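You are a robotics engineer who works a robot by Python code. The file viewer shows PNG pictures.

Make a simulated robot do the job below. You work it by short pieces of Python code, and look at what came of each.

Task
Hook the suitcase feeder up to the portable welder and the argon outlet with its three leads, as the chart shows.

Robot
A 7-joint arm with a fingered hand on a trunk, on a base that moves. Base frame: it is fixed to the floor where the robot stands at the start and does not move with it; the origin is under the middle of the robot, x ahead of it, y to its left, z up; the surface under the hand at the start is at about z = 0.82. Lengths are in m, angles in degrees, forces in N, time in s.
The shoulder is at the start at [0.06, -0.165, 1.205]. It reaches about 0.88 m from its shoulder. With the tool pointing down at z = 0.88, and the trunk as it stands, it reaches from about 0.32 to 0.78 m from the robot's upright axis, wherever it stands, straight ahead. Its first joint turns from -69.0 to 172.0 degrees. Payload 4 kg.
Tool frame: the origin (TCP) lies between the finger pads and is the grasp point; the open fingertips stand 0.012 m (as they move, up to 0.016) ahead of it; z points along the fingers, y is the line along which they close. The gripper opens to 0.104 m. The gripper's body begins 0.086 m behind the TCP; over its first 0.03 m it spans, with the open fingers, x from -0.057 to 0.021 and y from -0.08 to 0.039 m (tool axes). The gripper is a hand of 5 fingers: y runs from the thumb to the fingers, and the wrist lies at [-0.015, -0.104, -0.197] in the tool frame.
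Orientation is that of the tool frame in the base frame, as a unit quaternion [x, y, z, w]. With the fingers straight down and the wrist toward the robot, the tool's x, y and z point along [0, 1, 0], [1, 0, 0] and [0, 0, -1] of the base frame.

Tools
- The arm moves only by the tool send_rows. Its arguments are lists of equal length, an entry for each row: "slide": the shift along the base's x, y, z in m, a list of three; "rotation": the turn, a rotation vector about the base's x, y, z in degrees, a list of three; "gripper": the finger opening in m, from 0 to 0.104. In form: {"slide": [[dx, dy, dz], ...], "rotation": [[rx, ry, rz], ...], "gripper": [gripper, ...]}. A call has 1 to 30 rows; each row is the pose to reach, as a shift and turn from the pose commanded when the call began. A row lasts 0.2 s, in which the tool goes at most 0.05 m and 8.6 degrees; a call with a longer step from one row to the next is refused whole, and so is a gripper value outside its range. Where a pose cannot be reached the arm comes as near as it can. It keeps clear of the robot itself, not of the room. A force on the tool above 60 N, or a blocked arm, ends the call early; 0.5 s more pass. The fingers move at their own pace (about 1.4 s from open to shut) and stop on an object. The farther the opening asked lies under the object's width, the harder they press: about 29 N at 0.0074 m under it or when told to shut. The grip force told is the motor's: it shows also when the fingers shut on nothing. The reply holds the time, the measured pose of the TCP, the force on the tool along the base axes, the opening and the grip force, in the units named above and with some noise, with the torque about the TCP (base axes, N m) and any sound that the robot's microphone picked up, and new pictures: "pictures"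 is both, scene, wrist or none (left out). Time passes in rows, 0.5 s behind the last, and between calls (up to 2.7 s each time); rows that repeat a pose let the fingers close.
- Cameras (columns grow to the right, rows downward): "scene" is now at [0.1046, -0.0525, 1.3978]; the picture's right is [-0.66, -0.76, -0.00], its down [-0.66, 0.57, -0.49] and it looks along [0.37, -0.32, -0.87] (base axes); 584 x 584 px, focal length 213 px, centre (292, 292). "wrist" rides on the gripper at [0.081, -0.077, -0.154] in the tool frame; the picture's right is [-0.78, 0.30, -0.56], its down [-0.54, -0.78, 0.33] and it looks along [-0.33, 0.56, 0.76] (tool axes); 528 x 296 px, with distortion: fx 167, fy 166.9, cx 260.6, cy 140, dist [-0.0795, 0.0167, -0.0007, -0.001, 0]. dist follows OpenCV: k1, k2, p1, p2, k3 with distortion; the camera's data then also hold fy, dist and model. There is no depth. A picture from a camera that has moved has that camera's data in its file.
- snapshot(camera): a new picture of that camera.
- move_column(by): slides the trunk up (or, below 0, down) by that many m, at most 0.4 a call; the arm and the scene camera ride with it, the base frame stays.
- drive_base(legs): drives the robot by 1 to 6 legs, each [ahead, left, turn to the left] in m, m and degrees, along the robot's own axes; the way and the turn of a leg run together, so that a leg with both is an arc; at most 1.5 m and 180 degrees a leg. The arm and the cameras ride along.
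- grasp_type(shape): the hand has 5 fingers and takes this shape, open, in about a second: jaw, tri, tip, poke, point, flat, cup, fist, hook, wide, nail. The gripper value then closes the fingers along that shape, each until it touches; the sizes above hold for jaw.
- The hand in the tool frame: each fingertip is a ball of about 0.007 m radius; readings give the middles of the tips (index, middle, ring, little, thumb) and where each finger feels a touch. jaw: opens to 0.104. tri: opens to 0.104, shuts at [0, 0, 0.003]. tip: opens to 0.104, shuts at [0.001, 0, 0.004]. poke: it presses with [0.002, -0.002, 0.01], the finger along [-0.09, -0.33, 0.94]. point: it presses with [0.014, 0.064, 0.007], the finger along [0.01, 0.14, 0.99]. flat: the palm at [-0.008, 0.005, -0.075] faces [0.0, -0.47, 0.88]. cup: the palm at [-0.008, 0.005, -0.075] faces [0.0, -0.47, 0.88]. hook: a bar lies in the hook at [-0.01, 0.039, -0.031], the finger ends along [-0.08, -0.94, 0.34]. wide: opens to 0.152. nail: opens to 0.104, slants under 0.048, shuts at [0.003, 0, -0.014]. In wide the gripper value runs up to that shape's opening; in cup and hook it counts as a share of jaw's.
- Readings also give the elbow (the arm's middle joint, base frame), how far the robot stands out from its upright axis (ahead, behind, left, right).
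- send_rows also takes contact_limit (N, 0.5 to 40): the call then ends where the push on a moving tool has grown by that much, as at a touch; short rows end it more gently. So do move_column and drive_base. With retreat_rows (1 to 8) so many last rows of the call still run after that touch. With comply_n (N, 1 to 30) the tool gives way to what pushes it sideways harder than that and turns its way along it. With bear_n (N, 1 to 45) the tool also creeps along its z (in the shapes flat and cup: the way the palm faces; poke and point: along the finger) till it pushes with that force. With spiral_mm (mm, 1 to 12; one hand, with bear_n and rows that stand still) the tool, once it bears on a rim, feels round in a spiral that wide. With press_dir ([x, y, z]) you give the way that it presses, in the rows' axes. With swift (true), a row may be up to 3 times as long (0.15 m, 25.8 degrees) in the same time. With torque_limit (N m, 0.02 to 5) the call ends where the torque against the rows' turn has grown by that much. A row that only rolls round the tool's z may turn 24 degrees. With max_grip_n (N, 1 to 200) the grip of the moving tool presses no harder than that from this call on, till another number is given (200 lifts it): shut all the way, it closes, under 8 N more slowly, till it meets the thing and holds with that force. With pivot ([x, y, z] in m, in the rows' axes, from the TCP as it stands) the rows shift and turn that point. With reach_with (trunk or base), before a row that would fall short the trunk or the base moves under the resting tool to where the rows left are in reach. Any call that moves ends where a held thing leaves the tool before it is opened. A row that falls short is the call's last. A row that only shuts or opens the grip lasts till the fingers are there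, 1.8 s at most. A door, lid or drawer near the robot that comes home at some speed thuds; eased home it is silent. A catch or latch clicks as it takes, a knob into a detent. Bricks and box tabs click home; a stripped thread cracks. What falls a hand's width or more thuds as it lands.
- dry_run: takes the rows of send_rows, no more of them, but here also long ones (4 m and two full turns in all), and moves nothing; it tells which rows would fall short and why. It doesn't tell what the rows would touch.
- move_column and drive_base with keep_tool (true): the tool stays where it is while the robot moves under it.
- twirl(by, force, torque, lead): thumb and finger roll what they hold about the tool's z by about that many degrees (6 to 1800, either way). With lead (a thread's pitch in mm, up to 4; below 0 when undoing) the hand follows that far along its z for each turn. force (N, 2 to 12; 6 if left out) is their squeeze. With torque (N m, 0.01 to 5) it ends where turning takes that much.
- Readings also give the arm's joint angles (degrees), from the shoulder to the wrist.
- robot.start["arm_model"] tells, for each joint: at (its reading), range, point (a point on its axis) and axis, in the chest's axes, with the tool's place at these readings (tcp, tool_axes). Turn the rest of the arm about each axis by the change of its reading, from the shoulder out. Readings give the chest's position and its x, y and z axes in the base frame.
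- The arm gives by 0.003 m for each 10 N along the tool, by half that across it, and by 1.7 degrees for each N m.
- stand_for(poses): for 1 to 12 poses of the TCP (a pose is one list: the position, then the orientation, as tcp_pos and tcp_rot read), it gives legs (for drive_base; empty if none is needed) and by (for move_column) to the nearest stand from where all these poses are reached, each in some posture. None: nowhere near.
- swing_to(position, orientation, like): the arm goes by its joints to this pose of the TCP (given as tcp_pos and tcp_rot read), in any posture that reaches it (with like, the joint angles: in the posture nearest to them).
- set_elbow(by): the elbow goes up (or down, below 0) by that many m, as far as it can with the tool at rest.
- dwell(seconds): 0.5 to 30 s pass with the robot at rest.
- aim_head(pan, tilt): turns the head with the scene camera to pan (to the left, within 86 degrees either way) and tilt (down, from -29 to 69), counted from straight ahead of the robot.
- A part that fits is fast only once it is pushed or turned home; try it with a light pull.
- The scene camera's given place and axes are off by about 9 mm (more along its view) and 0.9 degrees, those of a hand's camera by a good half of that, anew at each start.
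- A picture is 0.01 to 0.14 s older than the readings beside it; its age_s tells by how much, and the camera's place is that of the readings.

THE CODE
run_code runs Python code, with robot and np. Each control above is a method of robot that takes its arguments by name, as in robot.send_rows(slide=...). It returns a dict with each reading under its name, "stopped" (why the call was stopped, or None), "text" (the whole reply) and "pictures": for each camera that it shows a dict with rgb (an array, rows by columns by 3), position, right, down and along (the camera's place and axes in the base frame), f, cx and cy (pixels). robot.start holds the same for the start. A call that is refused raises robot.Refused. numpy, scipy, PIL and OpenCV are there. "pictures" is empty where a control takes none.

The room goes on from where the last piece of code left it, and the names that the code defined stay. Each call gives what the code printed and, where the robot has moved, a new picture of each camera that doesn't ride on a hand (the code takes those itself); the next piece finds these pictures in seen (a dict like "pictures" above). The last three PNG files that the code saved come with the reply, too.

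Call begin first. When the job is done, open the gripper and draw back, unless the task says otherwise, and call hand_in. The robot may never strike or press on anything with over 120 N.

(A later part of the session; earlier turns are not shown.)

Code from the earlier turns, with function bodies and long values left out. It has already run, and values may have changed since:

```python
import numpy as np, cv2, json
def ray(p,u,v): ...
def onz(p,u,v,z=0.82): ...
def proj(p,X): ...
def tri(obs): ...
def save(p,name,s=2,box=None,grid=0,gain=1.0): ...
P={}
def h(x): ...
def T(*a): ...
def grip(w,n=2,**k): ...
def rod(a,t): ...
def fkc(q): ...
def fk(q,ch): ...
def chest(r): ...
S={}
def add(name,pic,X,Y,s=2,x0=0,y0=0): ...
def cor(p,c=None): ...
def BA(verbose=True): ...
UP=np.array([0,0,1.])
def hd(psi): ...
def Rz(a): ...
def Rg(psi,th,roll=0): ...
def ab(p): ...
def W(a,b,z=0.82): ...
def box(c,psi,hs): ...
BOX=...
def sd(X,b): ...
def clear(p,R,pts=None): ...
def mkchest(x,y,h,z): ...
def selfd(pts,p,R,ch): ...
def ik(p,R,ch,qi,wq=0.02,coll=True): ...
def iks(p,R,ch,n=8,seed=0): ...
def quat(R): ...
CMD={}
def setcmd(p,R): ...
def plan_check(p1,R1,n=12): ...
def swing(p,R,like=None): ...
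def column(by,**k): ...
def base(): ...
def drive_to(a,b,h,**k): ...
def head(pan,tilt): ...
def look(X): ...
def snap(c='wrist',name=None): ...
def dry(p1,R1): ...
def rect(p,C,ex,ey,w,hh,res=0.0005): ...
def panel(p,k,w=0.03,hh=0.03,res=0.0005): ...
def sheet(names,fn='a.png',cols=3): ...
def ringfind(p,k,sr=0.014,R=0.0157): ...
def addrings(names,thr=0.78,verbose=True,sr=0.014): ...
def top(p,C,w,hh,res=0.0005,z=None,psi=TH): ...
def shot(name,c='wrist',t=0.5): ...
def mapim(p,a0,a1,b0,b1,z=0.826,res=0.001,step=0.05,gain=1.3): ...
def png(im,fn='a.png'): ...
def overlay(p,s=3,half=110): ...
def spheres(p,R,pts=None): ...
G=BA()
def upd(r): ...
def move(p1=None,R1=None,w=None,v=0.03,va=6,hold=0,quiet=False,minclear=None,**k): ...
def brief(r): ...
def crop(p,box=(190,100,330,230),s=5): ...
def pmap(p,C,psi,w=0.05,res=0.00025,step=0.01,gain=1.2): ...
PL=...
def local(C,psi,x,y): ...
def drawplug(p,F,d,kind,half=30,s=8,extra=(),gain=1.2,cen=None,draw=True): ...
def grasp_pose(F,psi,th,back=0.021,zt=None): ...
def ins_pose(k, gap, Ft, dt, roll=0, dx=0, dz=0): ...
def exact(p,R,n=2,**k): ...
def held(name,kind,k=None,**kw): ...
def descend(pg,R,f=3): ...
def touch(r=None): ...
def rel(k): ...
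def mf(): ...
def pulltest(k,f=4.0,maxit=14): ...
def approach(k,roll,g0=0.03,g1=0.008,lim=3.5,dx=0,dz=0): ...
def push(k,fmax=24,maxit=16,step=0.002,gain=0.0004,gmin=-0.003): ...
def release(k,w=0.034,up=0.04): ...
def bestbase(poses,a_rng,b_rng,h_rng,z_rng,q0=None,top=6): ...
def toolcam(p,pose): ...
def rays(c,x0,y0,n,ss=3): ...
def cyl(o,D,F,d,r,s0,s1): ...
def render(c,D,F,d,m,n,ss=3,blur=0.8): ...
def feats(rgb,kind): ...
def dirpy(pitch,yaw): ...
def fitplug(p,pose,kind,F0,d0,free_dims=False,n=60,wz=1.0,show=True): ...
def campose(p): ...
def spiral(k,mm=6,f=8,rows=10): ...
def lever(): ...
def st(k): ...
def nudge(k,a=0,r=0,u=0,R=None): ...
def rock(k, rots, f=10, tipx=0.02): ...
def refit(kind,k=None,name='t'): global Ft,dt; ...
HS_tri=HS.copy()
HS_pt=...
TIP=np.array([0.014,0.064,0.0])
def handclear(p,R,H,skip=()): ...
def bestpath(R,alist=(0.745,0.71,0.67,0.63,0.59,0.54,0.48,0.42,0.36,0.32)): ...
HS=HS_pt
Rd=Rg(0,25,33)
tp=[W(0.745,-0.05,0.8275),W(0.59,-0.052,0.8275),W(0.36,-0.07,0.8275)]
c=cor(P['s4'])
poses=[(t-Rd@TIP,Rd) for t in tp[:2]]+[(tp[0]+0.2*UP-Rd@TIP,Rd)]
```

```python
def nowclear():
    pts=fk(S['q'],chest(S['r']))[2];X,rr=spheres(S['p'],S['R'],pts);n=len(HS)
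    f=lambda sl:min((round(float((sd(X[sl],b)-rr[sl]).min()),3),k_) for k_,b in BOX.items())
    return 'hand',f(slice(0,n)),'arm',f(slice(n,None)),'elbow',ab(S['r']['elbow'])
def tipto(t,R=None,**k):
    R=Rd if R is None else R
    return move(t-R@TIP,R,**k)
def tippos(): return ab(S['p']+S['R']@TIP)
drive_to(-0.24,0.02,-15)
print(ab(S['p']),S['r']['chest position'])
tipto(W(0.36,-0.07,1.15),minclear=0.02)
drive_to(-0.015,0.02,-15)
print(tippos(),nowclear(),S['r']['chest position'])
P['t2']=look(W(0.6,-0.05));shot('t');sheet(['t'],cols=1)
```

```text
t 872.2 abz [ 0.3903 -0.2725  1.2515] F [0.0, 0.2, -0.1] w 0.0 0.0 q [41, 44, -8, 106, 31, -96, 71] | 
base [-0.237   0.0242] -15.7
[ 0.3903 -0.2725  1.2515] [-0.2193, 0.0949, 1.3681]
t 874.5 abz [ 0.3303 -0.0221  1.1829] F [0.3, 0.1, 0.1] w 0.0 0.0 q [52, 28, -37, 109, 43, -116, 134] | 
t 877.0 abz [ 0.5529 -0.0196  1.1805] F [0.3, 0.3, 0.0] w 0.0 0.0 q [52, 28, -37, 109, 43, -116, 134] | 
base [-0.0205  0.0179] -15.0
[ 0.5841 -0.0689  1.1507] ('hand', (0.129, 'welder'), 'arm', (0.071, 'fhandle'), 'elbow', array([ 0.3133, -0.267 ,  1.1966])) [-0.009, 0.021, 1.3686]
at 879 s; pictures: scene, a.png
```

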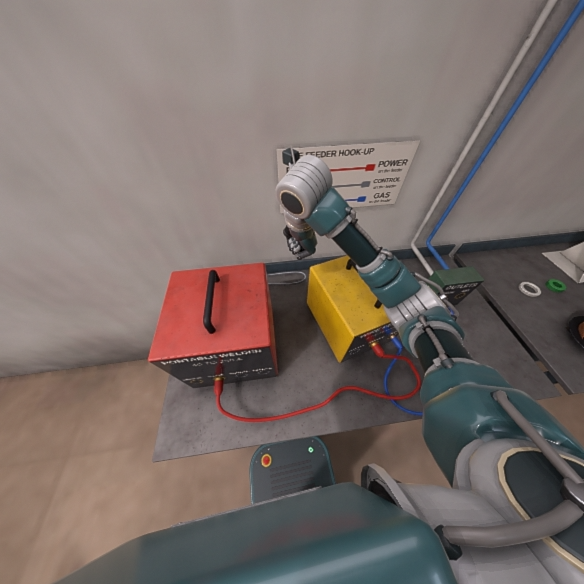

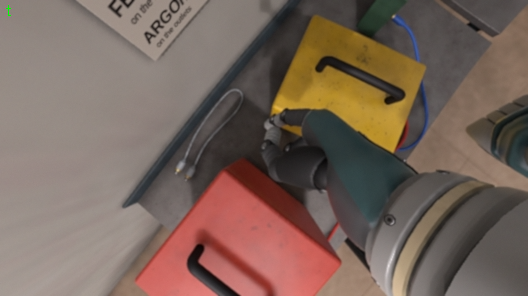

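```python
tipto(W(0.70,-0.055,1.08),minclear=0.02);print(tippos(),nowclear())
r=upd(robot.set_elbow(by=-0.05));brief(r);print(tippos(),nowclear())
print(plan_check(W(0.745,-0.05,0.8275)-Rd@TIP,Rd))
```

```text
t 880.3 abz [ 0.6694 -0.0038  1.1079] F [-0.9, 0.5, 0.5] w 0.0 0.0 q [59, 23, -48, 79, 41, -94, 126] | 
[ 0.7001 -0.0534  1.0782] ('hand', (0.08, 'welder'), 'arm', (0.077, 'fhandle'), 'elbow', array([ 0.3417, -0.2359,  1.2159]))
t 881.3 abz [ 0.6695 -0.0034  1.108 ] F [-0.6, -0.2, -1.3] w 0.0 0.0 q [50, 11, -27, 79, 21, -101, 113] | 
[ 0.7001 -0.053   1.078 ] ('hand', (0.08, 'welder'), 'arm', (0.057, 'feeder'), 'elbow', array([ 0.3273, -0.1793,  1.1702]))
((0.023, 'feeder', 1, np.float64(1.0)), np.float64(0.0), array([ 53.,   2., -40.,  23.,  27., -52., 107.]))
at 881 s; pictures: scene
```

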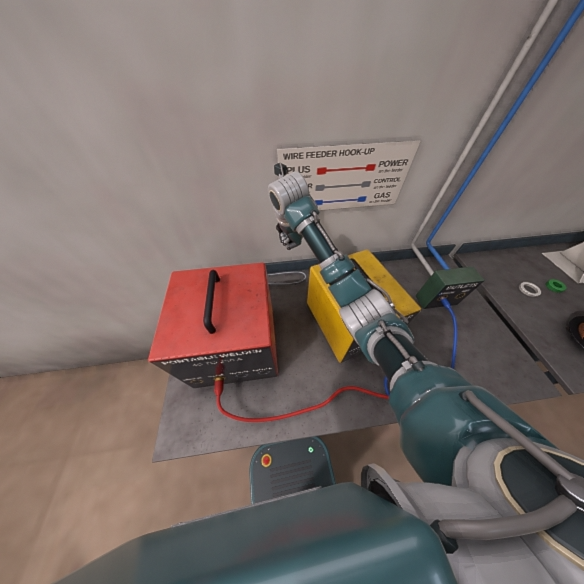

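```python
column(-0.03)
for t in [W(0.735,-0.05,0.98),W(0.742,-0.05,0.91),W(0.745,-0.05,0.86)]:
    tipto(t,minclear=0.012,contact_limit=8,quiet=True);print(tippos(),nowclear())
shot('t');sheet(['t'],'b.png',cols=1)
im=mapim(P['t'],0.64,0.82,-0.18,0.1,z=0.8235,res=0.0004,step=0.02);png(im)
```

```text
[ 0.7352 -0.0491  0.9808] ('hand', (0.051, 'wall'), 'arm', (0.033, 'feeder'), 'elbow', array([ 0.3303, -0.1708,  1.1434]))
[ 0.7437 -0.0504  0.9086] ('hand', (0.042, 'wall'), 'arm', (0.026, 'feeder'), 'elbow', array([ 0.3223, -0.1548,  1.132 ]))
[ 0.7467 -0.0488  0.8611] ('hand', (0.027, 'welder'), 'arm', (0.028, 'feeder'), 'elbow', array([ 0.3223, -0.1429,  1.1297]))
at 892 s; pictures: scene, b.png, a.png
```

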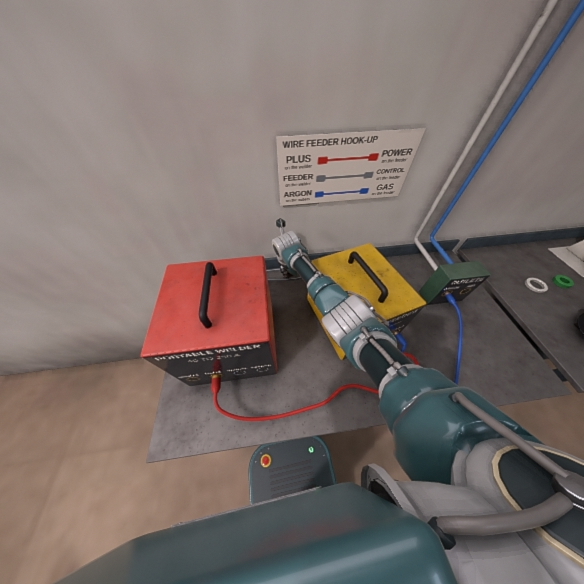

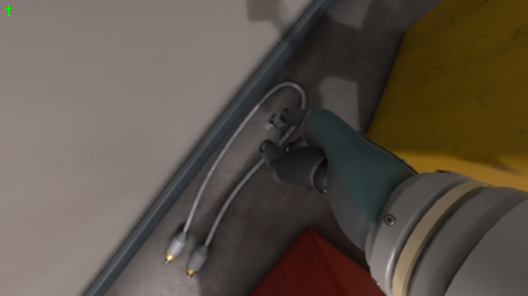

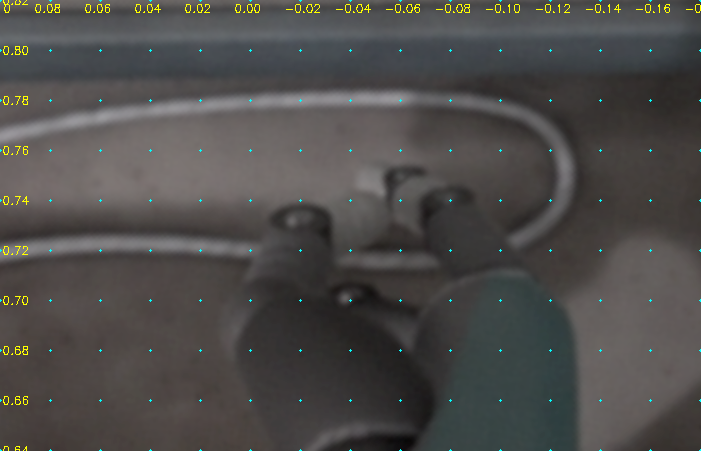

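```python
r=tipto(W(0.745,-0.053,0.822),v=0.003,contact_limit=2.5);print(tippos(),nowclear())
def drag(a,b,v=0.008,f=2.5):
    t=S['p']+S['R']@TIP;d=W(a,b,t[2])-t;n=max(2,int(np.ceil(np.linalg.norm(d)/v)))
    r=upd(robot.send_rows(slide=[(d*(i+1)/n).tolist() for i in range(n)],rotation=[[0,0,0]]*n,gripper=[CMD['w']]*n,bear_n=f,press_dir=[0,0,-1]));brief(r);print(tippos(),nowclear());return r
drag(0.70,-0.054);drag(0.65,-0.054)
shot('t');sheet(['t'],'b.png',cols=1)
```

```text
t 895.4 abz [ 0.7105 -0.0028  0.8575] F [-0.7, -0.3, -0.1] w 0.0 0.1 q [48, 4, -32, 38, 18, -62, 108] | touch: [[0.0115, 0.0692, 0.005], -, -, -, -] ; stopped in row 14: the force on the tool changed by as much as was asked; the commanded pose now lies on the row's line, as far along as the tool got
[ 0.7413 -0.0525  0.8279] ('hand', (0.019, 'feeder'), 'arm', (0.023, 'feeder'), 'elbow', array([ 0.3185, -0.1368,  1.1264]))
t 897.1 abz [ 0.6701 -0.004   0.8572] F [0.3, 0.1, 1.7] w 0.096 0.1 q [39, 9, -32, 56, 16, -69, 112] | touch: [[0.0101, 0.0694, 0.0049], -, -, -, -]
[ 0.7011 -0.0537  0.8279] ('hand', (0.022, 'feeder'), 'arm', (0.009, 'feeder'), 'elbow', array([ 0.2819, -0.1648,  1.0871]))
t 899.1 abz [ 0.6188 -0.0002  0.8566] F [0.5, -0.8, 3.1] w 0.0 0.1 q [30, 12, -31, 72, 14, -74, 116] | touch: [[0.0108, 0.0702, 0.0049], -, -, -, -] ; the forearm leant on something, up to 27 N
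[ 0.6499 -0.0498  0.8273] ('hand', (0.021, 'welder'), 'arm', (0.0, 'feeder'), 'elbow', array([ 0.2397, -0.1901,  1.0584]))
at 900 s; pictures: scene, b.png
```

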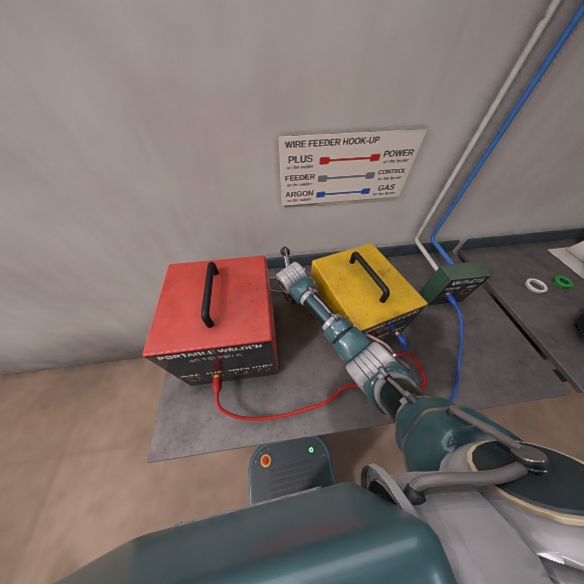

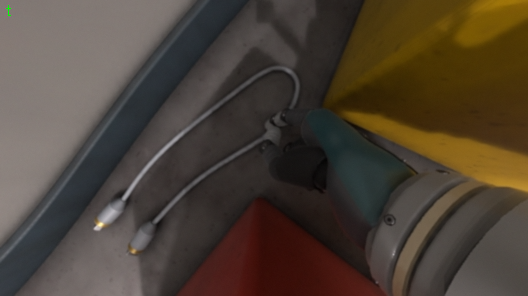

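```python
r=column(0.045,keep_tool=True);brief(r);print(tippos(),nowclear())
r=upd(robot.dwell(seconds=0.6));brief(r)
p=snap('scene','t2');c=cor(p)
im=cv2.resize(p['rgb'][220:400,280:460],None,fx=5,fy=5,interpolation=cv2.INTER_CUBIC)
for k_ in ['fFL','fFR','fBL','fBR']:
    u=(proj(c,G[k_])[0]-[280,220]+.5)*5;cv2.drawMarker(im,(int(u[0]),int(u[1])),(255,0,255),cv2.MARKER_CROSS,12,1)
png(im)
```

```text
t 901.4 abz [ 0.6184 -0.0047  0.8573] F [-0.6, 0.2, 5.2] w 0.096 0.1 q [30, 10, -32, 64, 13, -67, 115] | touch: [[0.0103, 0.068, 0.006], -, -, -, -] ; the forearm leant on something, up to 24 N
[ 0.6493 -0.0545  0.8281] ('hand', (0.025, 'welder'), 'arm', (0.022, 'feeder'), 'elbow', array([ 0.2382, -0.1782,  1.1004]))
t 902.0 abz [ 0.6185 -0.0045  0.8574] F [-1.1, 1.9, 4.7] w 0.096 0.0 q [30, 10, -32, 64, 13, -67, 115] | mean force: [-0.49, 1.85, 5.32] ; touch: [[0.0105, 0.0694, 0.0051], -, -, -, -]
at 902 s; pictures: scene, a.png
```

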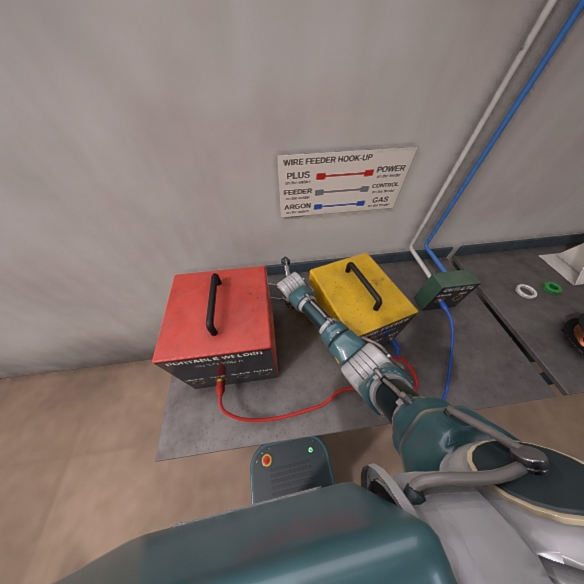

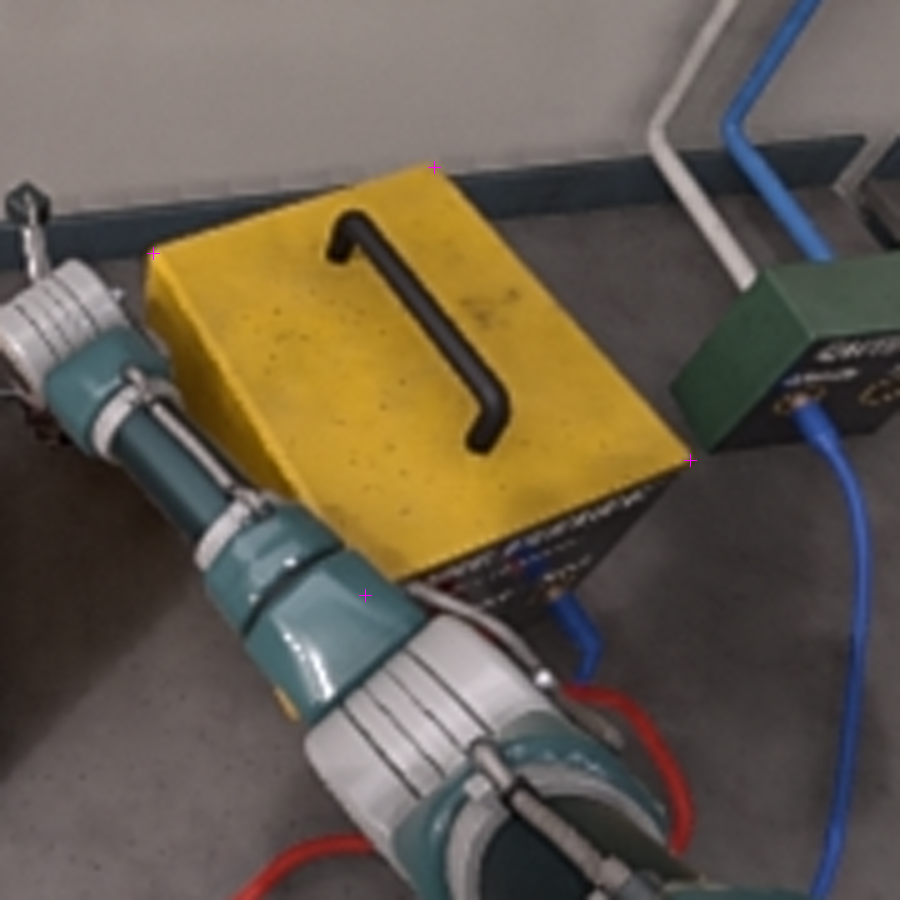

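```python
def spheres(p,R,pts=None):
    X=p+HS[:,:3]@R.T;r=HS[:,3]
    if pts is not None:
        t=np.linspace(0,1,5)[:,None];t2=np.array([.17,.3,.45,.6,.75,.87])[:,None]
        X=np.vstack([X,pts[1]+t*(pts[3]-pts[1]),pts[3]+t2*(pts[5]-pts[3])]);r=np.r_[r,[0.07,.06,.055,.055,.075],[.064,.058,.048,.044,.048,.05]]
    return X,r
def selfd(pts,p,R,ch):
    X,r=spheres(p,R,pts);L=(X-ch[0])@ch[1];k=np.r_[0:len(HS),len(HS)+3:len(X)]
    return np.minimum(sd(L[k],(np.array([0,0,-0.4]),np.eye(3),np.array([0.11,0.13,0.48])))-r[k],np.linalg.norm(L[k]-[0.05,0,0.2],axis=1)-0.12-r[k])
def shiftclear(da,db):
    pts=fk(S['q'],chest(S['r']))[2];X,rr=spheres(S['p'],S['R'],pts);out=[]
    for t in np.linspace(0,1,7):
        Y=X+t*W(da,db,0);out.append(min((round(float((sd(Y,b)-rr).min()),3),k_,int((sd(Y,b)-rr).argmin())) for k_,b in BOX.items() if k_!='table'))
    return out
print(shiftclear(-0.12,0));print(shiftclear(-0.3,-0.012))
```

```text
[(0.013, 'feeder', 24), (0.02, 'feeder', 24), (0.024, 'welder', 1), (0.024, 'welder', 1), (0.024, 'welder', 1), (0.023, 'welder', 1), (0.023, 'welder', 1)]
[(0.013, 'feeder', 24), (0.025, 'feeder', 13), (0.027, 'welder', 1), (0.029, 'welder', 1), (0.03, 'welder', 1), (0.038, 'welder', 9), (0.049, 'welder', 9)]
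at 902 s; pictures: none, as the robot has not moved
```

```python
def backdrag(da,db):
    d=Rz(-base()[2])@W(da,db,0)
    r=upd(robot.drive_base(legs=[[float(d[0]),float(d[1]),0]],contact_limit=8));brief(r);print(tippos(),nowclear());return r
r=upd(robot.send_rows(slide=[[0,0,0]]*5,rotation=[[0,0,0]]*5,gripper=[CMD['w']]*5,bear_n=3,press_dir=[0,0,-1]));brief(r)
backdrag(-0.12,-0.003)
shot('t');sheet(['t'],'b.png',cols=1)
```

```text
t 903.2 abz [ 0.6186 -0.0043  0.8575] F [-0.8, 1.0, 3.2] w 0.0 0.1 q [30, 10, -32, 64, 13, -67, 115] | mean force: [-0.15, 1.09, 3.34] ; touch: [[0.0105, 0.071, 0.003], -, -, -, -]
t 906.8 abz [ 0.4977 -0.0051  0.858 ] F [-0.5, 0.9, 4.4] w 0.0956 0.0 q [30, 10, -32, 64, 13, -67, 115] | touch: [[0.0099, 0.0684, 0.0054], -, -, -, -]
[ 0.5289 -0.0545  0.8285] ('hand', (0.025, 'welder'), 'arm', (0.042, 'welder'), 'elbow', array([ 0.1186, -0.184 ,  1.1   ]))
at 907 s; pictures: scene, b.png
```

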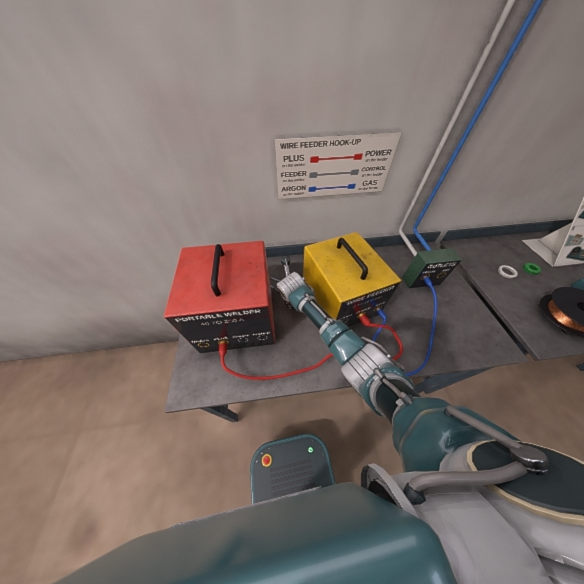

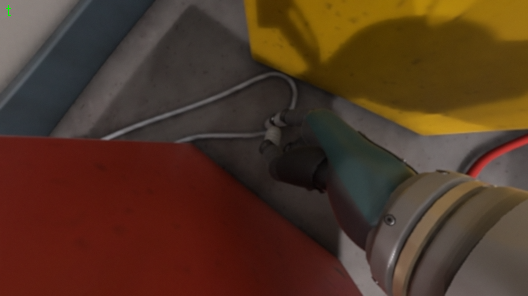

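```python
print(shiftclear(-0.21,-0.02))
backdrag(-0.11,-0.012);shot('t3')
backdrag(-0.11,-0.012)
shot('t');sheet(['t3','t'],'b.png',cols=2)
png(mapim(P['t'],0.25,0.8,-0.22,0.15,z=0.825,res=0.0007))
```

```text
[(0.024, 'welder', 1), (0.027, 'welder', 1), (0.03, 'welder', 1), (0.037, 'welder', 1), (0.042, 'welder', 9), (0.051, 'welder', 9), (0.063, 'welder', 0)]
t 910.1 abz [ 0.3897 -0.0172  0.8582] F [0.3, 0.0, 1.8] w 0.0 0.1 q [30, 10, -32, 64, 13, -67, 115] | 
[ 0.4209 -0.0668  0.8289] ('hand', (0.027, 'table'), 'arm', (0.074, 'welder'), 'elbow', array([ 0.0115, -0.1915,  1.0997]))
t 913.6 abz [ 0.2804 -0.0311  0.8578] F [0.0, 0.1, 0.9] w 0.096 0.0 q [30, 10, -32, 64, 13, -67, 115] | 
[ 0.3113 -0.0809  0.8284] ('hand', (0.027, 'table'), 'arm', (0.162, 'welder'), 'elbow', array([-0.1012, -0.2036,  1.0996]))
at 914 s; pictures: scene, b.png, a.png
```

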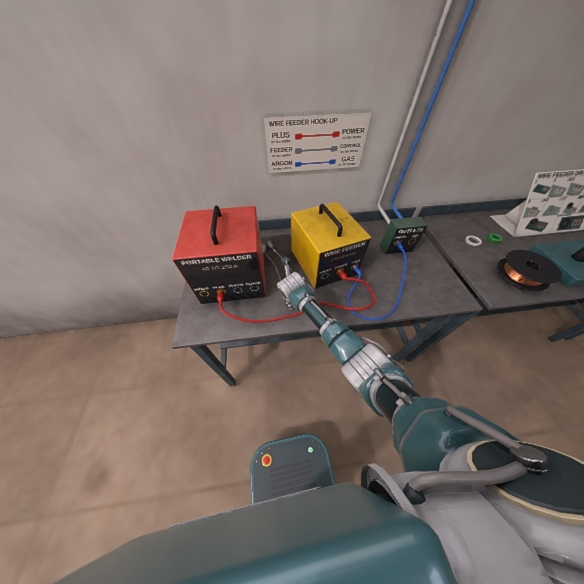

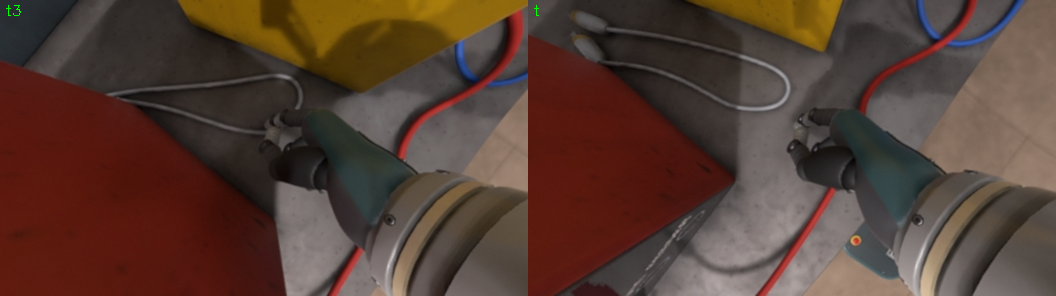

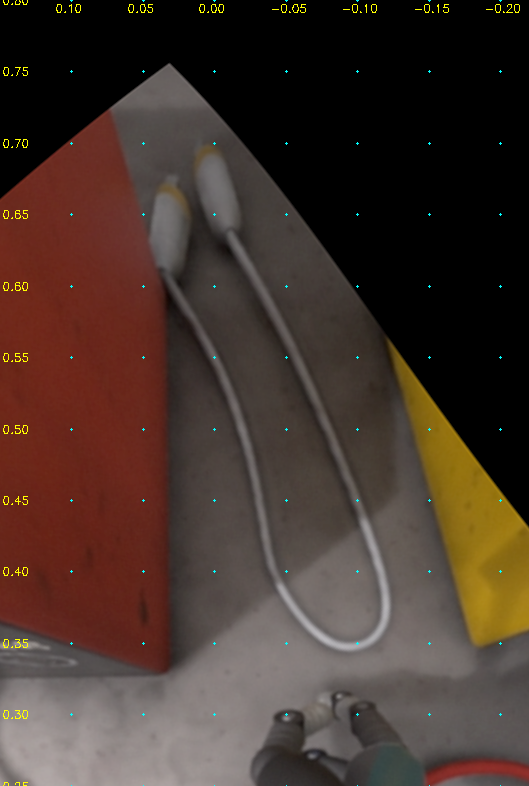

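```python
tipto(W(0.32,-0.085,0.86),quiet=True)
drive_to(-0.3,0.0,-15,keep_tool=True)
tipto(W(0.378,-0.09,0.855),minclear=0.01,quiet=True);print(tippos(),nowclear())
tipto(W(0.375,-0.09,0.822),v=0.003,contact_limit=2.5,quiet=True);print(tippos(),nowclear())
for a,b in [(0.32,-0.11),(0.295,-0.15),(0.295,-0.2)]:
    X,rr=spheres(W(a,b,0.828)-Rd@TIP,Rd);print([(k_,round(float((sd(X,BOX[k_])-rr).min()),3)) for k_ in ['feeder','welder']])
drag(0.32,-0.11,f=3.5)
shot('t');sheet(['t'],'b.png',cols=1)
```

```text
t 916.8 abz [ 0.2897 -0.0376  0.8903] F [0.8, -0.4, -0.5] w 0.096 0.1 q [22, 16, -30, 83, 14, -76, 117] | 
base [-0.301   0.0084] -14.8
[ 0.378  -0.0883  0.8558] ('hand', (0.053, 'feeder'), 'arm', (0.111, 'feeder'), 'elbow', array([-0.0392, -0.2015,  1.1083]))
t 920.5 abz [ 0.3461 -0.0423  0.8579] F [0.3, -0.1, 0.2] w 0.0001 0.0 q [30, 12, -29, 62, 14, -67, 112] | touch: [[0.0112, 0.0691, 0.0049], -, -, -, -] ; stopped in row 12: the force on the tool changed by as much as was asked; the commanded pose now lies on the row's line, as far along as the tool got
[ 0.3763 -0.0922  0.828 ] ('hand', (0.026, 'table'), 'arm', (0.107, 'feeder'), 'elbow', array([-0.0412, -0.1961,  1.1038]))
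[('feeder', 0.055), ('welder', 0.098)]
[('feeder', 0.052), ('welder', 0.143)]
[('feeder', 0.045), ('welder', 0.191)]
t 922.6 abz [ 0.2911 -0.059   0.8579] F [0.7, 1.3, 5.0] w 0.0001 0.0 q [20, 16, -28, 78, 13, -70, 114] | touch: [[0.0102, 0.0696, 0.0051], -, -, -, -]
[ 0.3216 -0.1089  0.8284] ('hand', (0.027, 'table'), 'arm', (0.147, 'feeder'), 'elbow', array([-0.0926, -0.2325,  1.0831]))
at 923 s; pictures: scene, b.png
```

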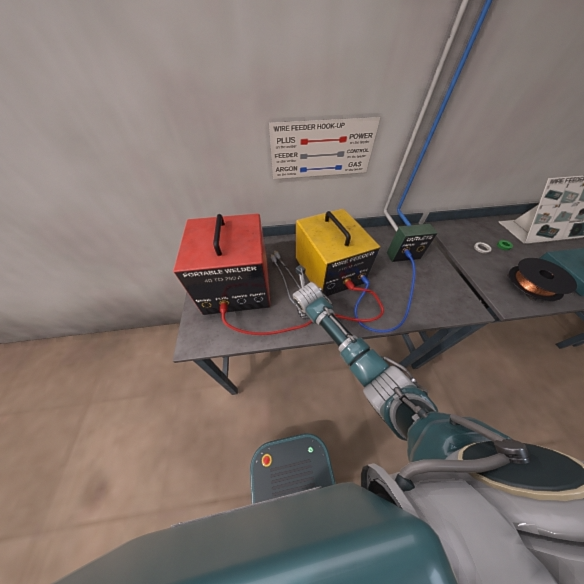

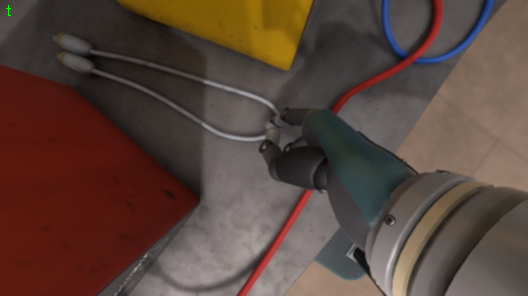

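```python
drag(0.298,-0.15,f=3.5)
drag(0.298,-0.235,f=3.5)
tipto(S['p']+S['R']@TIP+0.012*W(0,1,0)+0.05*UP,v=0.01,quiet=True)
tipto(W(0.38,-0.09,0.95),minclear=0.015,quiet=True)
shot('t');sheet(['t'],'b.png',cols=1)
png(mapim(P['t'],0.25,0.65,-0.28,0.1,z=0.829,res=0.0005))
```

```text
t 924.9 abz [ 0.2664 -0.1008  0.857 ] F [0.3, -0.6, 2.6] w 0.096 0.0 q [15, 22, -25, 84, 16, -70, 112] | touch: [[0.0101, 0.0686, 0.0051], -, -, -, -]
[ 0.2968 -0.1507  0.8274] ('hand', (0.026, 'table'), 'arm', (0.161, 'feeder'), 'elbow', array([-0.12  , -0.2615,  1.0835]))
t 927.5 abz [ 0.2655 -0.184   0.8579] F [0.5, 1.5, 4.2] w 0.0 0.0 q [13, 29, -19, 83, 24, -67, 104] | touch: [[0.0102, 0.0686, 0.0045], -, -, -, -]
[ 0.296  -0.2338  0.8282] ('hand', (0.026, 'table'), 'arm', (0.166, 'feeder'), 'elbow', array([-0.1313, -0.3044,  1.0954]))
Traceback (most recent call last):
  File "code118", line 5, in <module>
    tipto(W(0.38,-0.09,0.95),minclear=0.015,quiet=True)
    ~~~~~^^^^^^^^^^^^^^^^^^^^^^^^^^^^^^^^^^^^^^^^^^^^^^
  File "code109", line 8, in tipto
    return move(t-R@TIP,R,**k)
  File "code25", line 10, in move
    if c[0][0]<minclear or c[1]>0.006: raise RuntimeError('plan: '+str(c))
                                       ^^^^^^^^^^^^^^^^^^^^^^^^^^^^^^^^^^^
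RuntimeError: plan: ((0.01, 'feeder', 14, np.float64(0.5)), np.float64(0.0), array([ 34.,  15., -26.,  80.,  18., -86., 112.]))
at 929 s; pictures: scene
```

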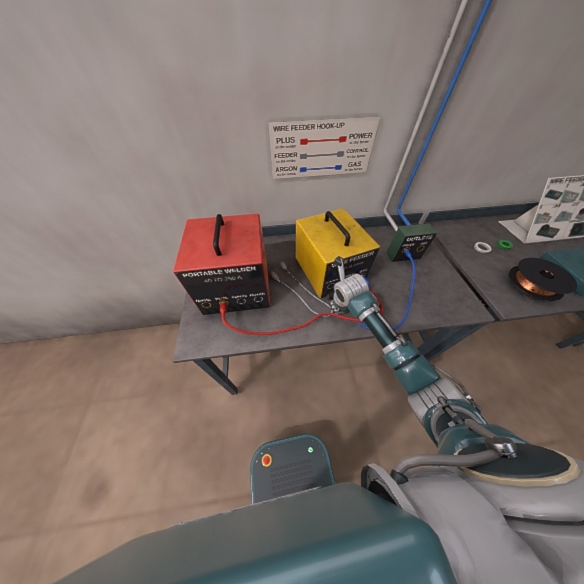

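```python
tipto(W(0.29,-0.1,0.92),minclear=0.015,quiet=True)
r=upd(robot.grasp_type(shape='tip'));HS=HS_tri;move(w=0.05,hold=1,quiet=True)
drive_to(-0.24,0.03,-19,keep_tool=True)
move(W(0.40,-0.075,0.89),Rg(0,25,18),minclear=0.012);print(nowclear())
shot('g5');sheet(['g5'],'b.png',cols=1)
png(mapim(P['g5'],0.25,0.62,-0.28,0.1,z=0.829,res=0.0004))
```

```text
t 937.7 abz [ 0.2598 -0.0512  0.9511] F [-0.1, 0.0, -0.1] w 0.0483 0.0 q [12, 22, -28, 108, 15, -89, 118] | 
base [-0.2417  0.026 ] -19.0
t 939.5 abz [ 0.3979 -0.0737  0.8888] F [-0.6, 0.8, -0.8] w 0.0483 0.1 q [30, 13, -35, 71, 3, -74, 114] | 
('hand', (0.028, 'feeder'), 'arm', (0.084, 'welder'), 'elbow', array([-0.0004, -0.199 ,  1.1042]))
at 940 s; pictures: scene, b.png, a.png
```

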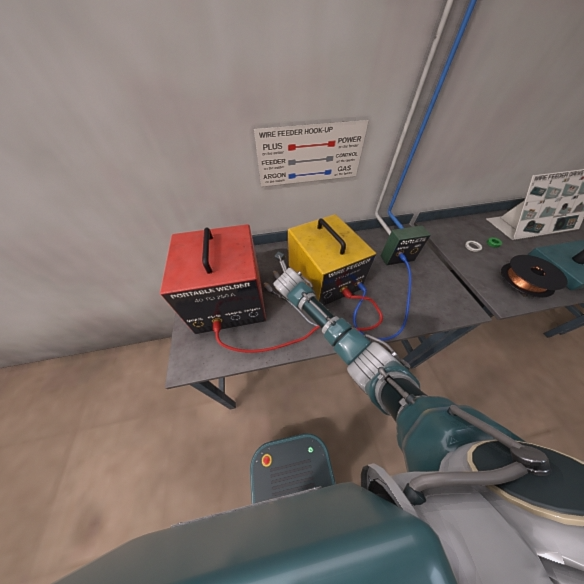

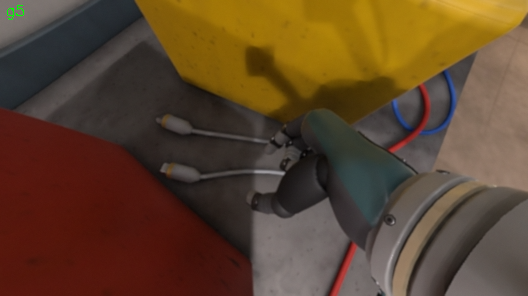

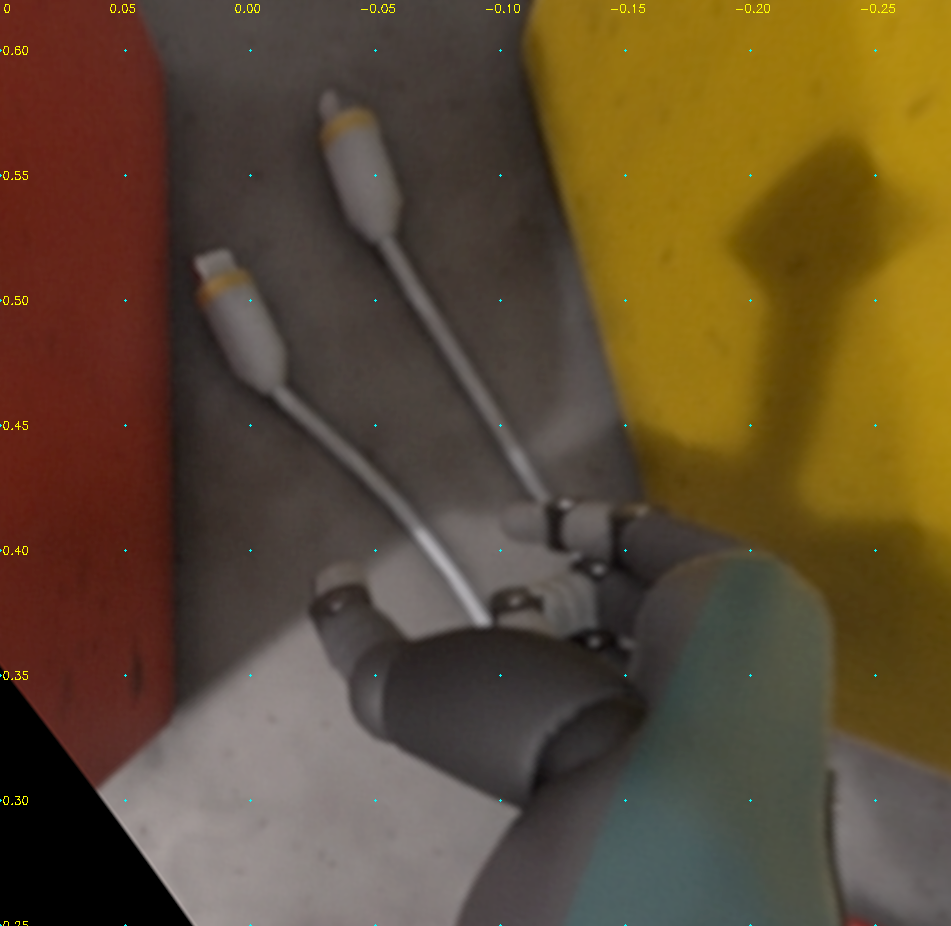

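```python
HS=np.vstack([HS_tri,[[0.0,-0.024,0.0,0.008],[0.0,0.024,0.0,0.008]]])
def searchgrasp(A,psi,hs=(0,8,16),ths=(25,32,40,48),ros=(5,10,15,20,25)):
    res=[]
    for dh in hs:
        for th in ths:
            for ro in ros:
                R=Rg(psi+dh,th,ro);p=A-0.0035*R[:,2];p[2]=0.833+0.02*np.sin(np.radians(ro))
                X,rr=spheres(p,R);c=min((float((sd(X,BOX[k_])-rr).min()),k_,int((sd(X,BOX[k_])-rr).argmin())) for k_ in ['feeder','welder'])
                res.append((round(c[0],3),c[1:],dh,th,ro,round(float((sd(X,BOX['table'])-rr)[:-2].min()),3)))
    res.sort(key=lambda t:-(min(t[0],0.015)-0.0003*t[4]-0.0002*t[2]))
    for t in res[:6]: print(t)
searchgrasp(W(0.488,0.003,0.831),7);print()
searchgrasp(W(0.552,-0.045,0.831),-1)
```

```text
(0.009, ('welder', 15), 16, 48, 10, 0.007)
(0.01, ('welder', 15), 16, 48, 15, 0.007)
(0.009, ('welder', 15), 16, 40, 15, 0.017)
(0.007, ('welder', 15), 8, 48, 15, 0.007)
(0.01, ('welder', 15), 16, 40, 20, 0.016)
(0.01, ('welder', 15), 16, 48, 20, 0.007)

(0.017, ('feeder', 8), 8, 40, 10, 0.017)
(0.018, ('feeder', 6), 8, 48, 10, 0.007)
(0.014, ('feeder', 8), 16, 40, 5, 0.018)
(0.016, ('feeder', 6), 0, 48, 20, 0.007)
(0.012, ('welder', 1), 8, 48, 5, 0.007)
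(0.013, ('feeder', 8), 16, 48, 5, 0.007)
at 940 s; pictures: none, as the robot has not moved
```

```python
R=Rg(22,40,15);move(w=0.032,hold=1,quiet=True)
move(W(0.455,-0.03,0.875),R,minclear=0.012,contact_limit=6);print(nowclear())
shot('g6');sheet(['g6'],'b.png',cols=1)
C=W(0.488,0.003,0.831);C2=W(0.552,-0.045,0.831)
png(np.vstack([np.hstack([pmap(P[n],c_,ps,w=0.04,res=0.0002,gain=1.5) for n in ['g5','g6']]) for c_,ps in [(C,7),(C2,-1)]]))
```

```text
t 945.4 abz [ 0.456  -0.0317  0.8757] F [-0.7, -0.5, -0.2] w 0.0312 0.1 q [33, 11, -38, 57, 5, -43, 104] | 
('hand', (0.04, 'table'), 'arm', (0.072, 'feeder'), 'elbow', array([ 0.018 , -0.1865,  1.1105]))
at 946 s; pictures: scene, b.png, a.png
```

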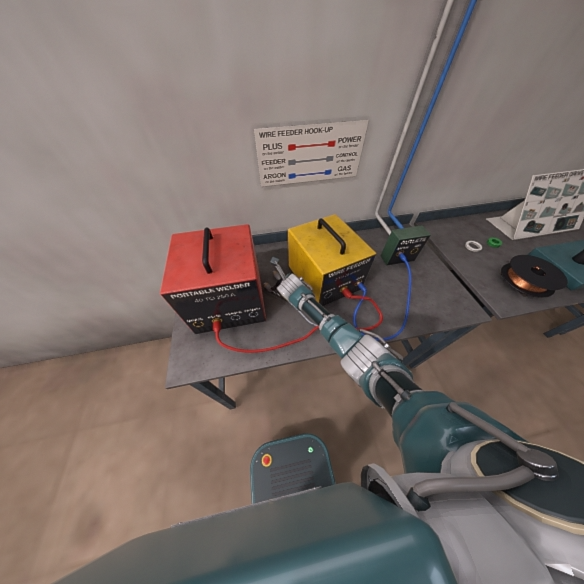

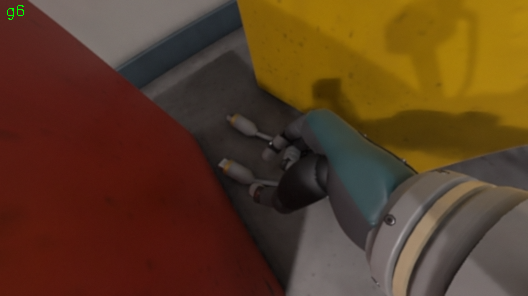

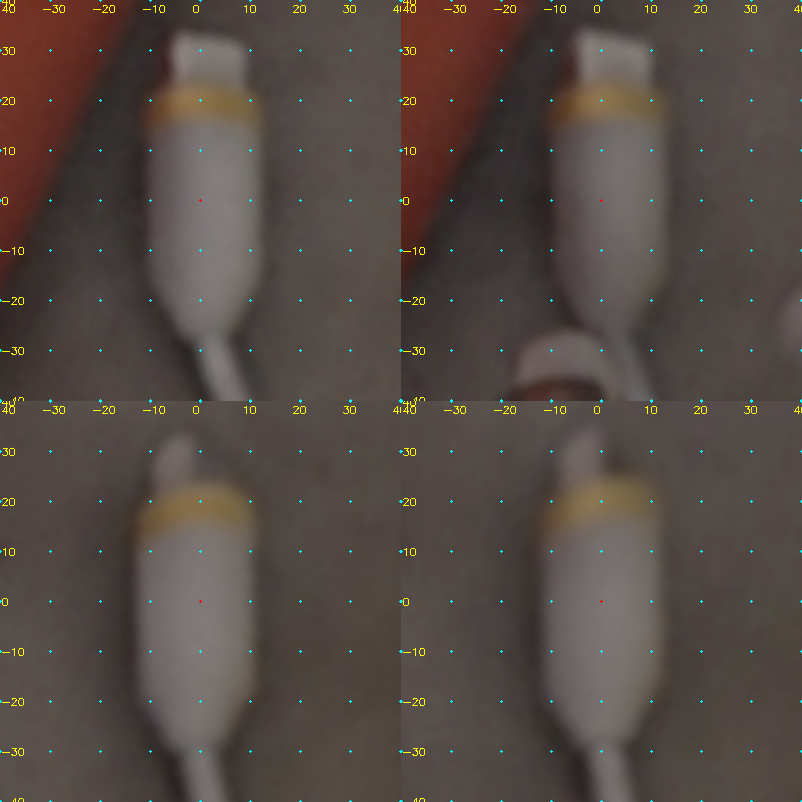

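```python
PL['grey']=dict(r=0.0112,L=0.034,Lc=0.047,rc=0.004,pin=0.012,rp=0.007,face=0.001,bw=0.0068)
F=local(C,7,1.3,19.8);F[2]=0.8312;psi=7
R=Rg(20,40,15);A=F-0.018*hd(psi);pg=A-0.0035*R[:,2]+0.002*hd(psi-90);pg[2]=0.837
X,rr=spheres(pg,R);print([(k_,round(float((sd(X,BOX[k_])-rr).min()),3)) for k_ in ['feeder','welder']])
move(pg+0.03*UP,R,w=0.031,minclear=0.005,quiet=True,contact_limit=5)
descend(pg,R);print(nowclear())
move(w=0.006,hold=5,max_grip_n=20)
Ft=S['R'].T@(F-S['p']);dt=S['R'].T@hd(psi);print(Ft,dt)
shot('t');ims=[held('t','grey',s=9,gain=1.5)]
move(S['p']+0.02*UP+W(-0.008,-0.01,0),v=0.006,contact_limit=5)
shot('t');ims.append(held('t','grey',s=9,gain=1.5));png(np.hstack(ims))
```

```text
[('feeder', 0.064), ('welder', 0.01)]
t 952.9 abz [ 0.4904 -0.0017  0.8369] F [0.6, 0.8, 1.5] w 0.0313 0.1 q [44, -1, -37, 26, 0, -29, 107] | touch: [[-0.0054, 0.023, 0.0109], -, -, -, -] ; stopped in row 6: the force on the tool changed by as much as was asked; the commanded pose now lies on the row's line, as far along as the tool got
('hand', (0.001, 'table'), 'arm', (0.032, 'welder'), 'elbow', array([ 0.0657, -0.1199,  1.1495]))
t 954.7 abz [ 0.4891 -0.0014  0.837 ] F [-0.1, -0.4, 1.1] w 0.0161 19.9 q [43, -1, -37, 27, 0, -29, 107] | mean force: [0.19, 0.04, 0.84] ; touch: [[0.0025, 0.0103, 0.0048], -, -, -, [0.0019, -0.0108, 0.0038]]
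[0.0128 0.0029 0.0174] [0.7866 0.2118 0.58  ]
t 957.0 abz [ 0.4816 -0.0134  0.8574] F [0.9, 0.1, -0.9] w 0.0162 20.2 q [39, 4, -36, 41, 1, -37, 105] | touch: [[0.0019, 0.0109, 0.0052], -, -, -, [0.0003, -0.0098, 0.0041]]
at 958 s; pictures: scene, a.png
```

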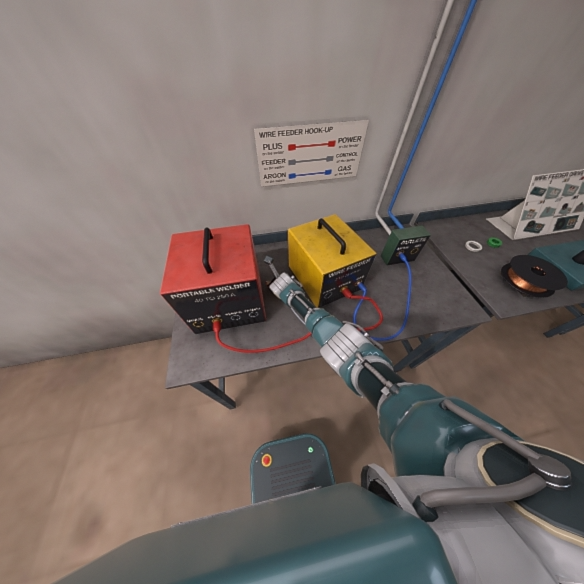

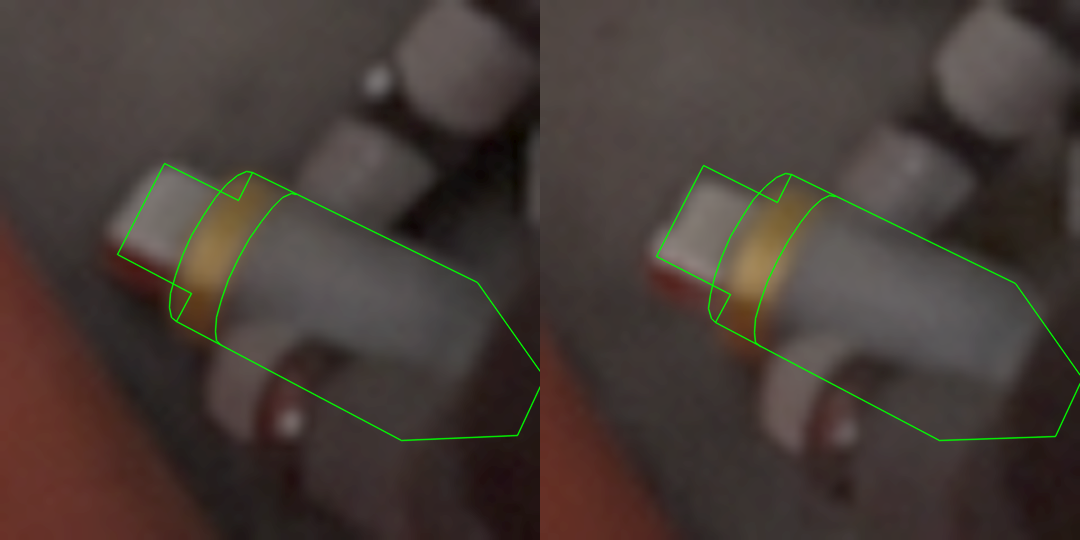

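```python
move(W(0.42,-0.055,0.885),Rg(15,40,15),v=0.015,minclear=0.008,quiet=True);print(nowclear())
move(W(0.27,-0.05,0.90),Rg(10,40,12),v=0.015,minclear=0.008,quiet=True);print(nowclear())
drive_to(-0.27,0.36,-35,keep_tool=True)
Ft=np.array([0.0125,0.0,0.017]);dt=dirpy(37,8)
p,R=ins_pose('FEEDER',0.06,Ft,dt,roll=-5);move(p,R,v=0.012,va=4,minclear=0.008)
shot('t');P['t2']=look(S['p'])
png(np.hstack([held('t','grey','FEEDER',s=12,half=28),held('t','grey',s=12,half=28,draw=False)]));sheet(['t'],'b.png',1);print(touch())
```

```text
('hand', (0.036, 'feeder'), 'arm', (0.094, 'feeder'), 'elbow', array([-0.0238, -0.2084,  1.088 ]))
('hand', (0.064, 'table'), 'arm', (0.196, 'table'), 'elbow', array([-0.1499, -0.2388,  1.0605]))
t 972.0 abz [ 0.268  -0.0544  0.8984] F [0.5, 0.4, -0.5] w 0.0162 19.6 q [24, 40, -38, 76, 28, -36, 92] | touch: [[0.0019, 0.0103, 0.005], -, -, -, [-0.0001, -0.0095, 0.0043]]
base [-0.2671  0.3575] -35.3
OFF by [ 0.004  -0.0013 -0.0002]
t 975.4 abz [0.25   0.0676 0.9014] F [0.8, 0.2, 0.1] w 0.0163 19.8 q [12, 18, -37, 90, -30, -68, 122] | touch: [[0.0034, 0.0106, 0.0056], -, -, -, [-0.0011, -0.0093, 0.0037]]
['touch: [[0.0028, 0.01, 0.0046], -, -, -, [0.0012, -0.0094, 0.0038]]']
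at 977 s; pictures: scene, a.png, b.png
```

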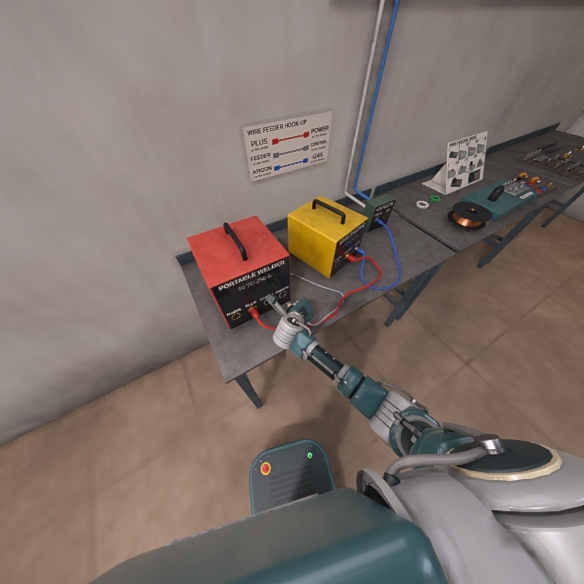

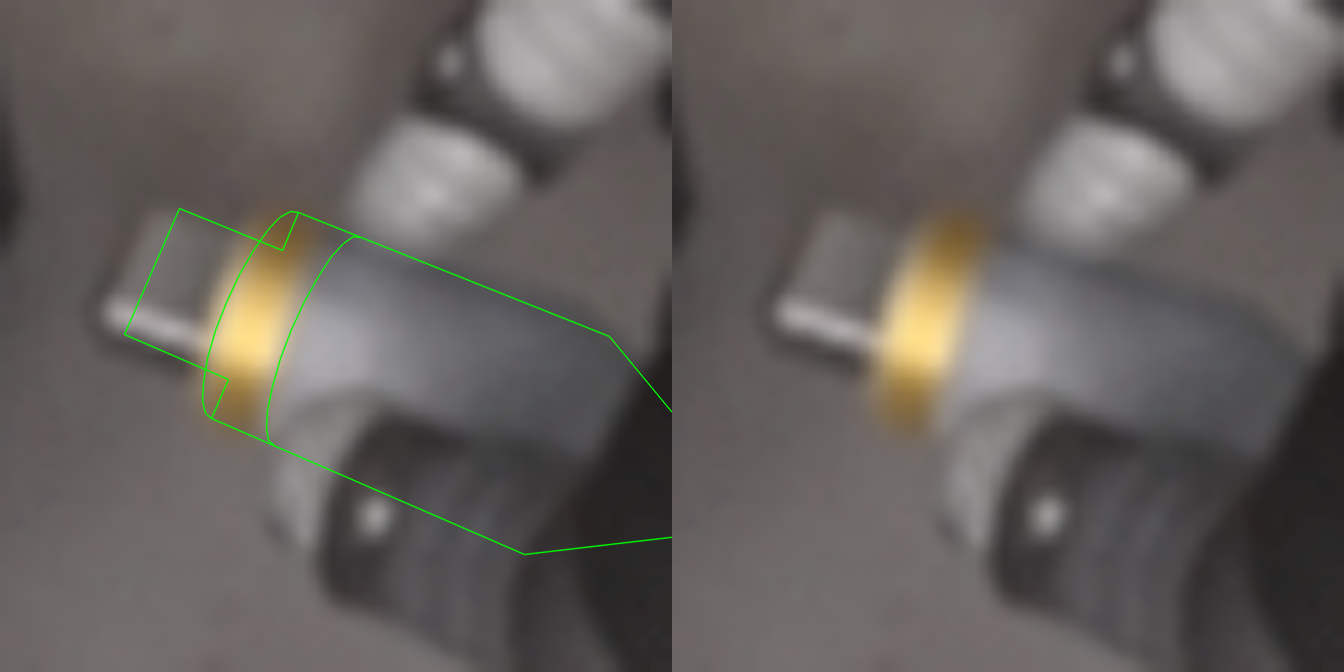

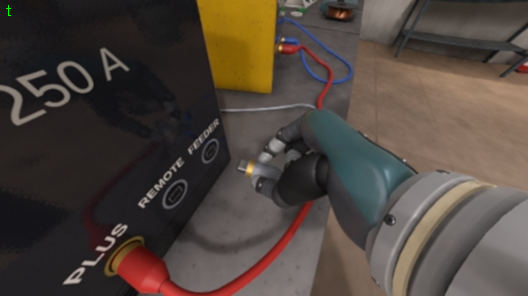

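```python
def feats(rgb,kind):
    f=rgb.astype(np.float32);s=f.sum(-1)+20
    if kind=='red': return np.stack([(f[...,0]-f[...,1])/s,(f[...,1]-f[...,2])/s],-1)
    y=(f[...,1]-f[...,2])/s;return np.stack([0*y,y*1.3],-1)
ims=[]
pose=campose(P['g6'])
Fa,da,mm,im=fitplug(P['g6'],pose,'grey',pose[1].T@(F-pose[0]),pose[1].T@hd(7),free_dims=True,wz=5) if False else (0,0,0,0)
F0=np.array([0.0135,0.0,0.016]);d0=dirpy(35,4)
Fb,db,_,im=fitplug(P['t'],campose(P['t']),'grey',F0,d0);ims.append(im)
F0=np.array([0.0145,0.0,0.0145]);d0=dirpy(30,4)
Fb,db,_,im=fitplug(P['t'],campose(P['t']),'grey',F0,d0);ims.append(im)
def profile(p,F,d,s0=0.004,s1=0.010):
    c=toolcam(p,campose(p));v=c['position']-F;e1=np.cross(d,v);e1/=np.linalg.norm(e1)
    if e1[1]<0: e1=-e1
    e2=np.cross(e1,d);e2*=np.sign(e2@v)
    im=rect(dict(c,rgb=p['rgb']),F,e1,d,0.016,0.02,0.0001) if False else None
    xs=np.arange(-0.016,0.016,0.0001);ys=np.arange(0.02,-0.016,-0.0001)
    X=F+xs[None,:,None]*e1+ys[:,None,None]*d;uv=proj(c,X.reshape(-1,3)).reshape(len(ys),len(xs),2).astype(np.float32)
    im=cv2.remap(p['rgb'],uv[...,0],uv[...,1],cv2.INTER_CUBIC);im=(255*(im/255.)**(1/1.2)).astype(np.uint8)
    for x in range(-14,15,2): cv2.line(im,(160+x*10,0),(160+x*10,12 if x%10 else 24),(255,255,0),1)
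    yv=np.array([0,1.,0]);yv-=d*(yv@d);yv/=np.linalg.norm(yv);up=np.cross(yv,d)
    print('view angle toward thumb',np.degrees(np.arctan2(-e2@yv,e2@up)).round(1),'along',np.degrees(np.arcsin(v@d/np.linalg.norm(v))).round(1))
    return cv2.resize(im,(480,540))
ims.append(profile(P['t'],Fb,db));png(np.hstack(ims))
```

```text
x [ 0.2 -0.6  0.2 -1.3  0.5] cost 9.5 F [ 0.0139 -0.0016  0.016 ] d [0.8317 0.0087 0.5552] tip [ 0.0239 -0.0015  0.0227]
x [ 0.3 -0.7  0.1  2.5  0.2] cost 9.8 F [ 0.0144 -0.0018  0.0154] d [0.8435 0.0027 0.5371] tip [ 0.0245 -0.0018  0.0219]
view angle toward thumb 24.1 along -9.0
at 977 s; pictures: a.png
```

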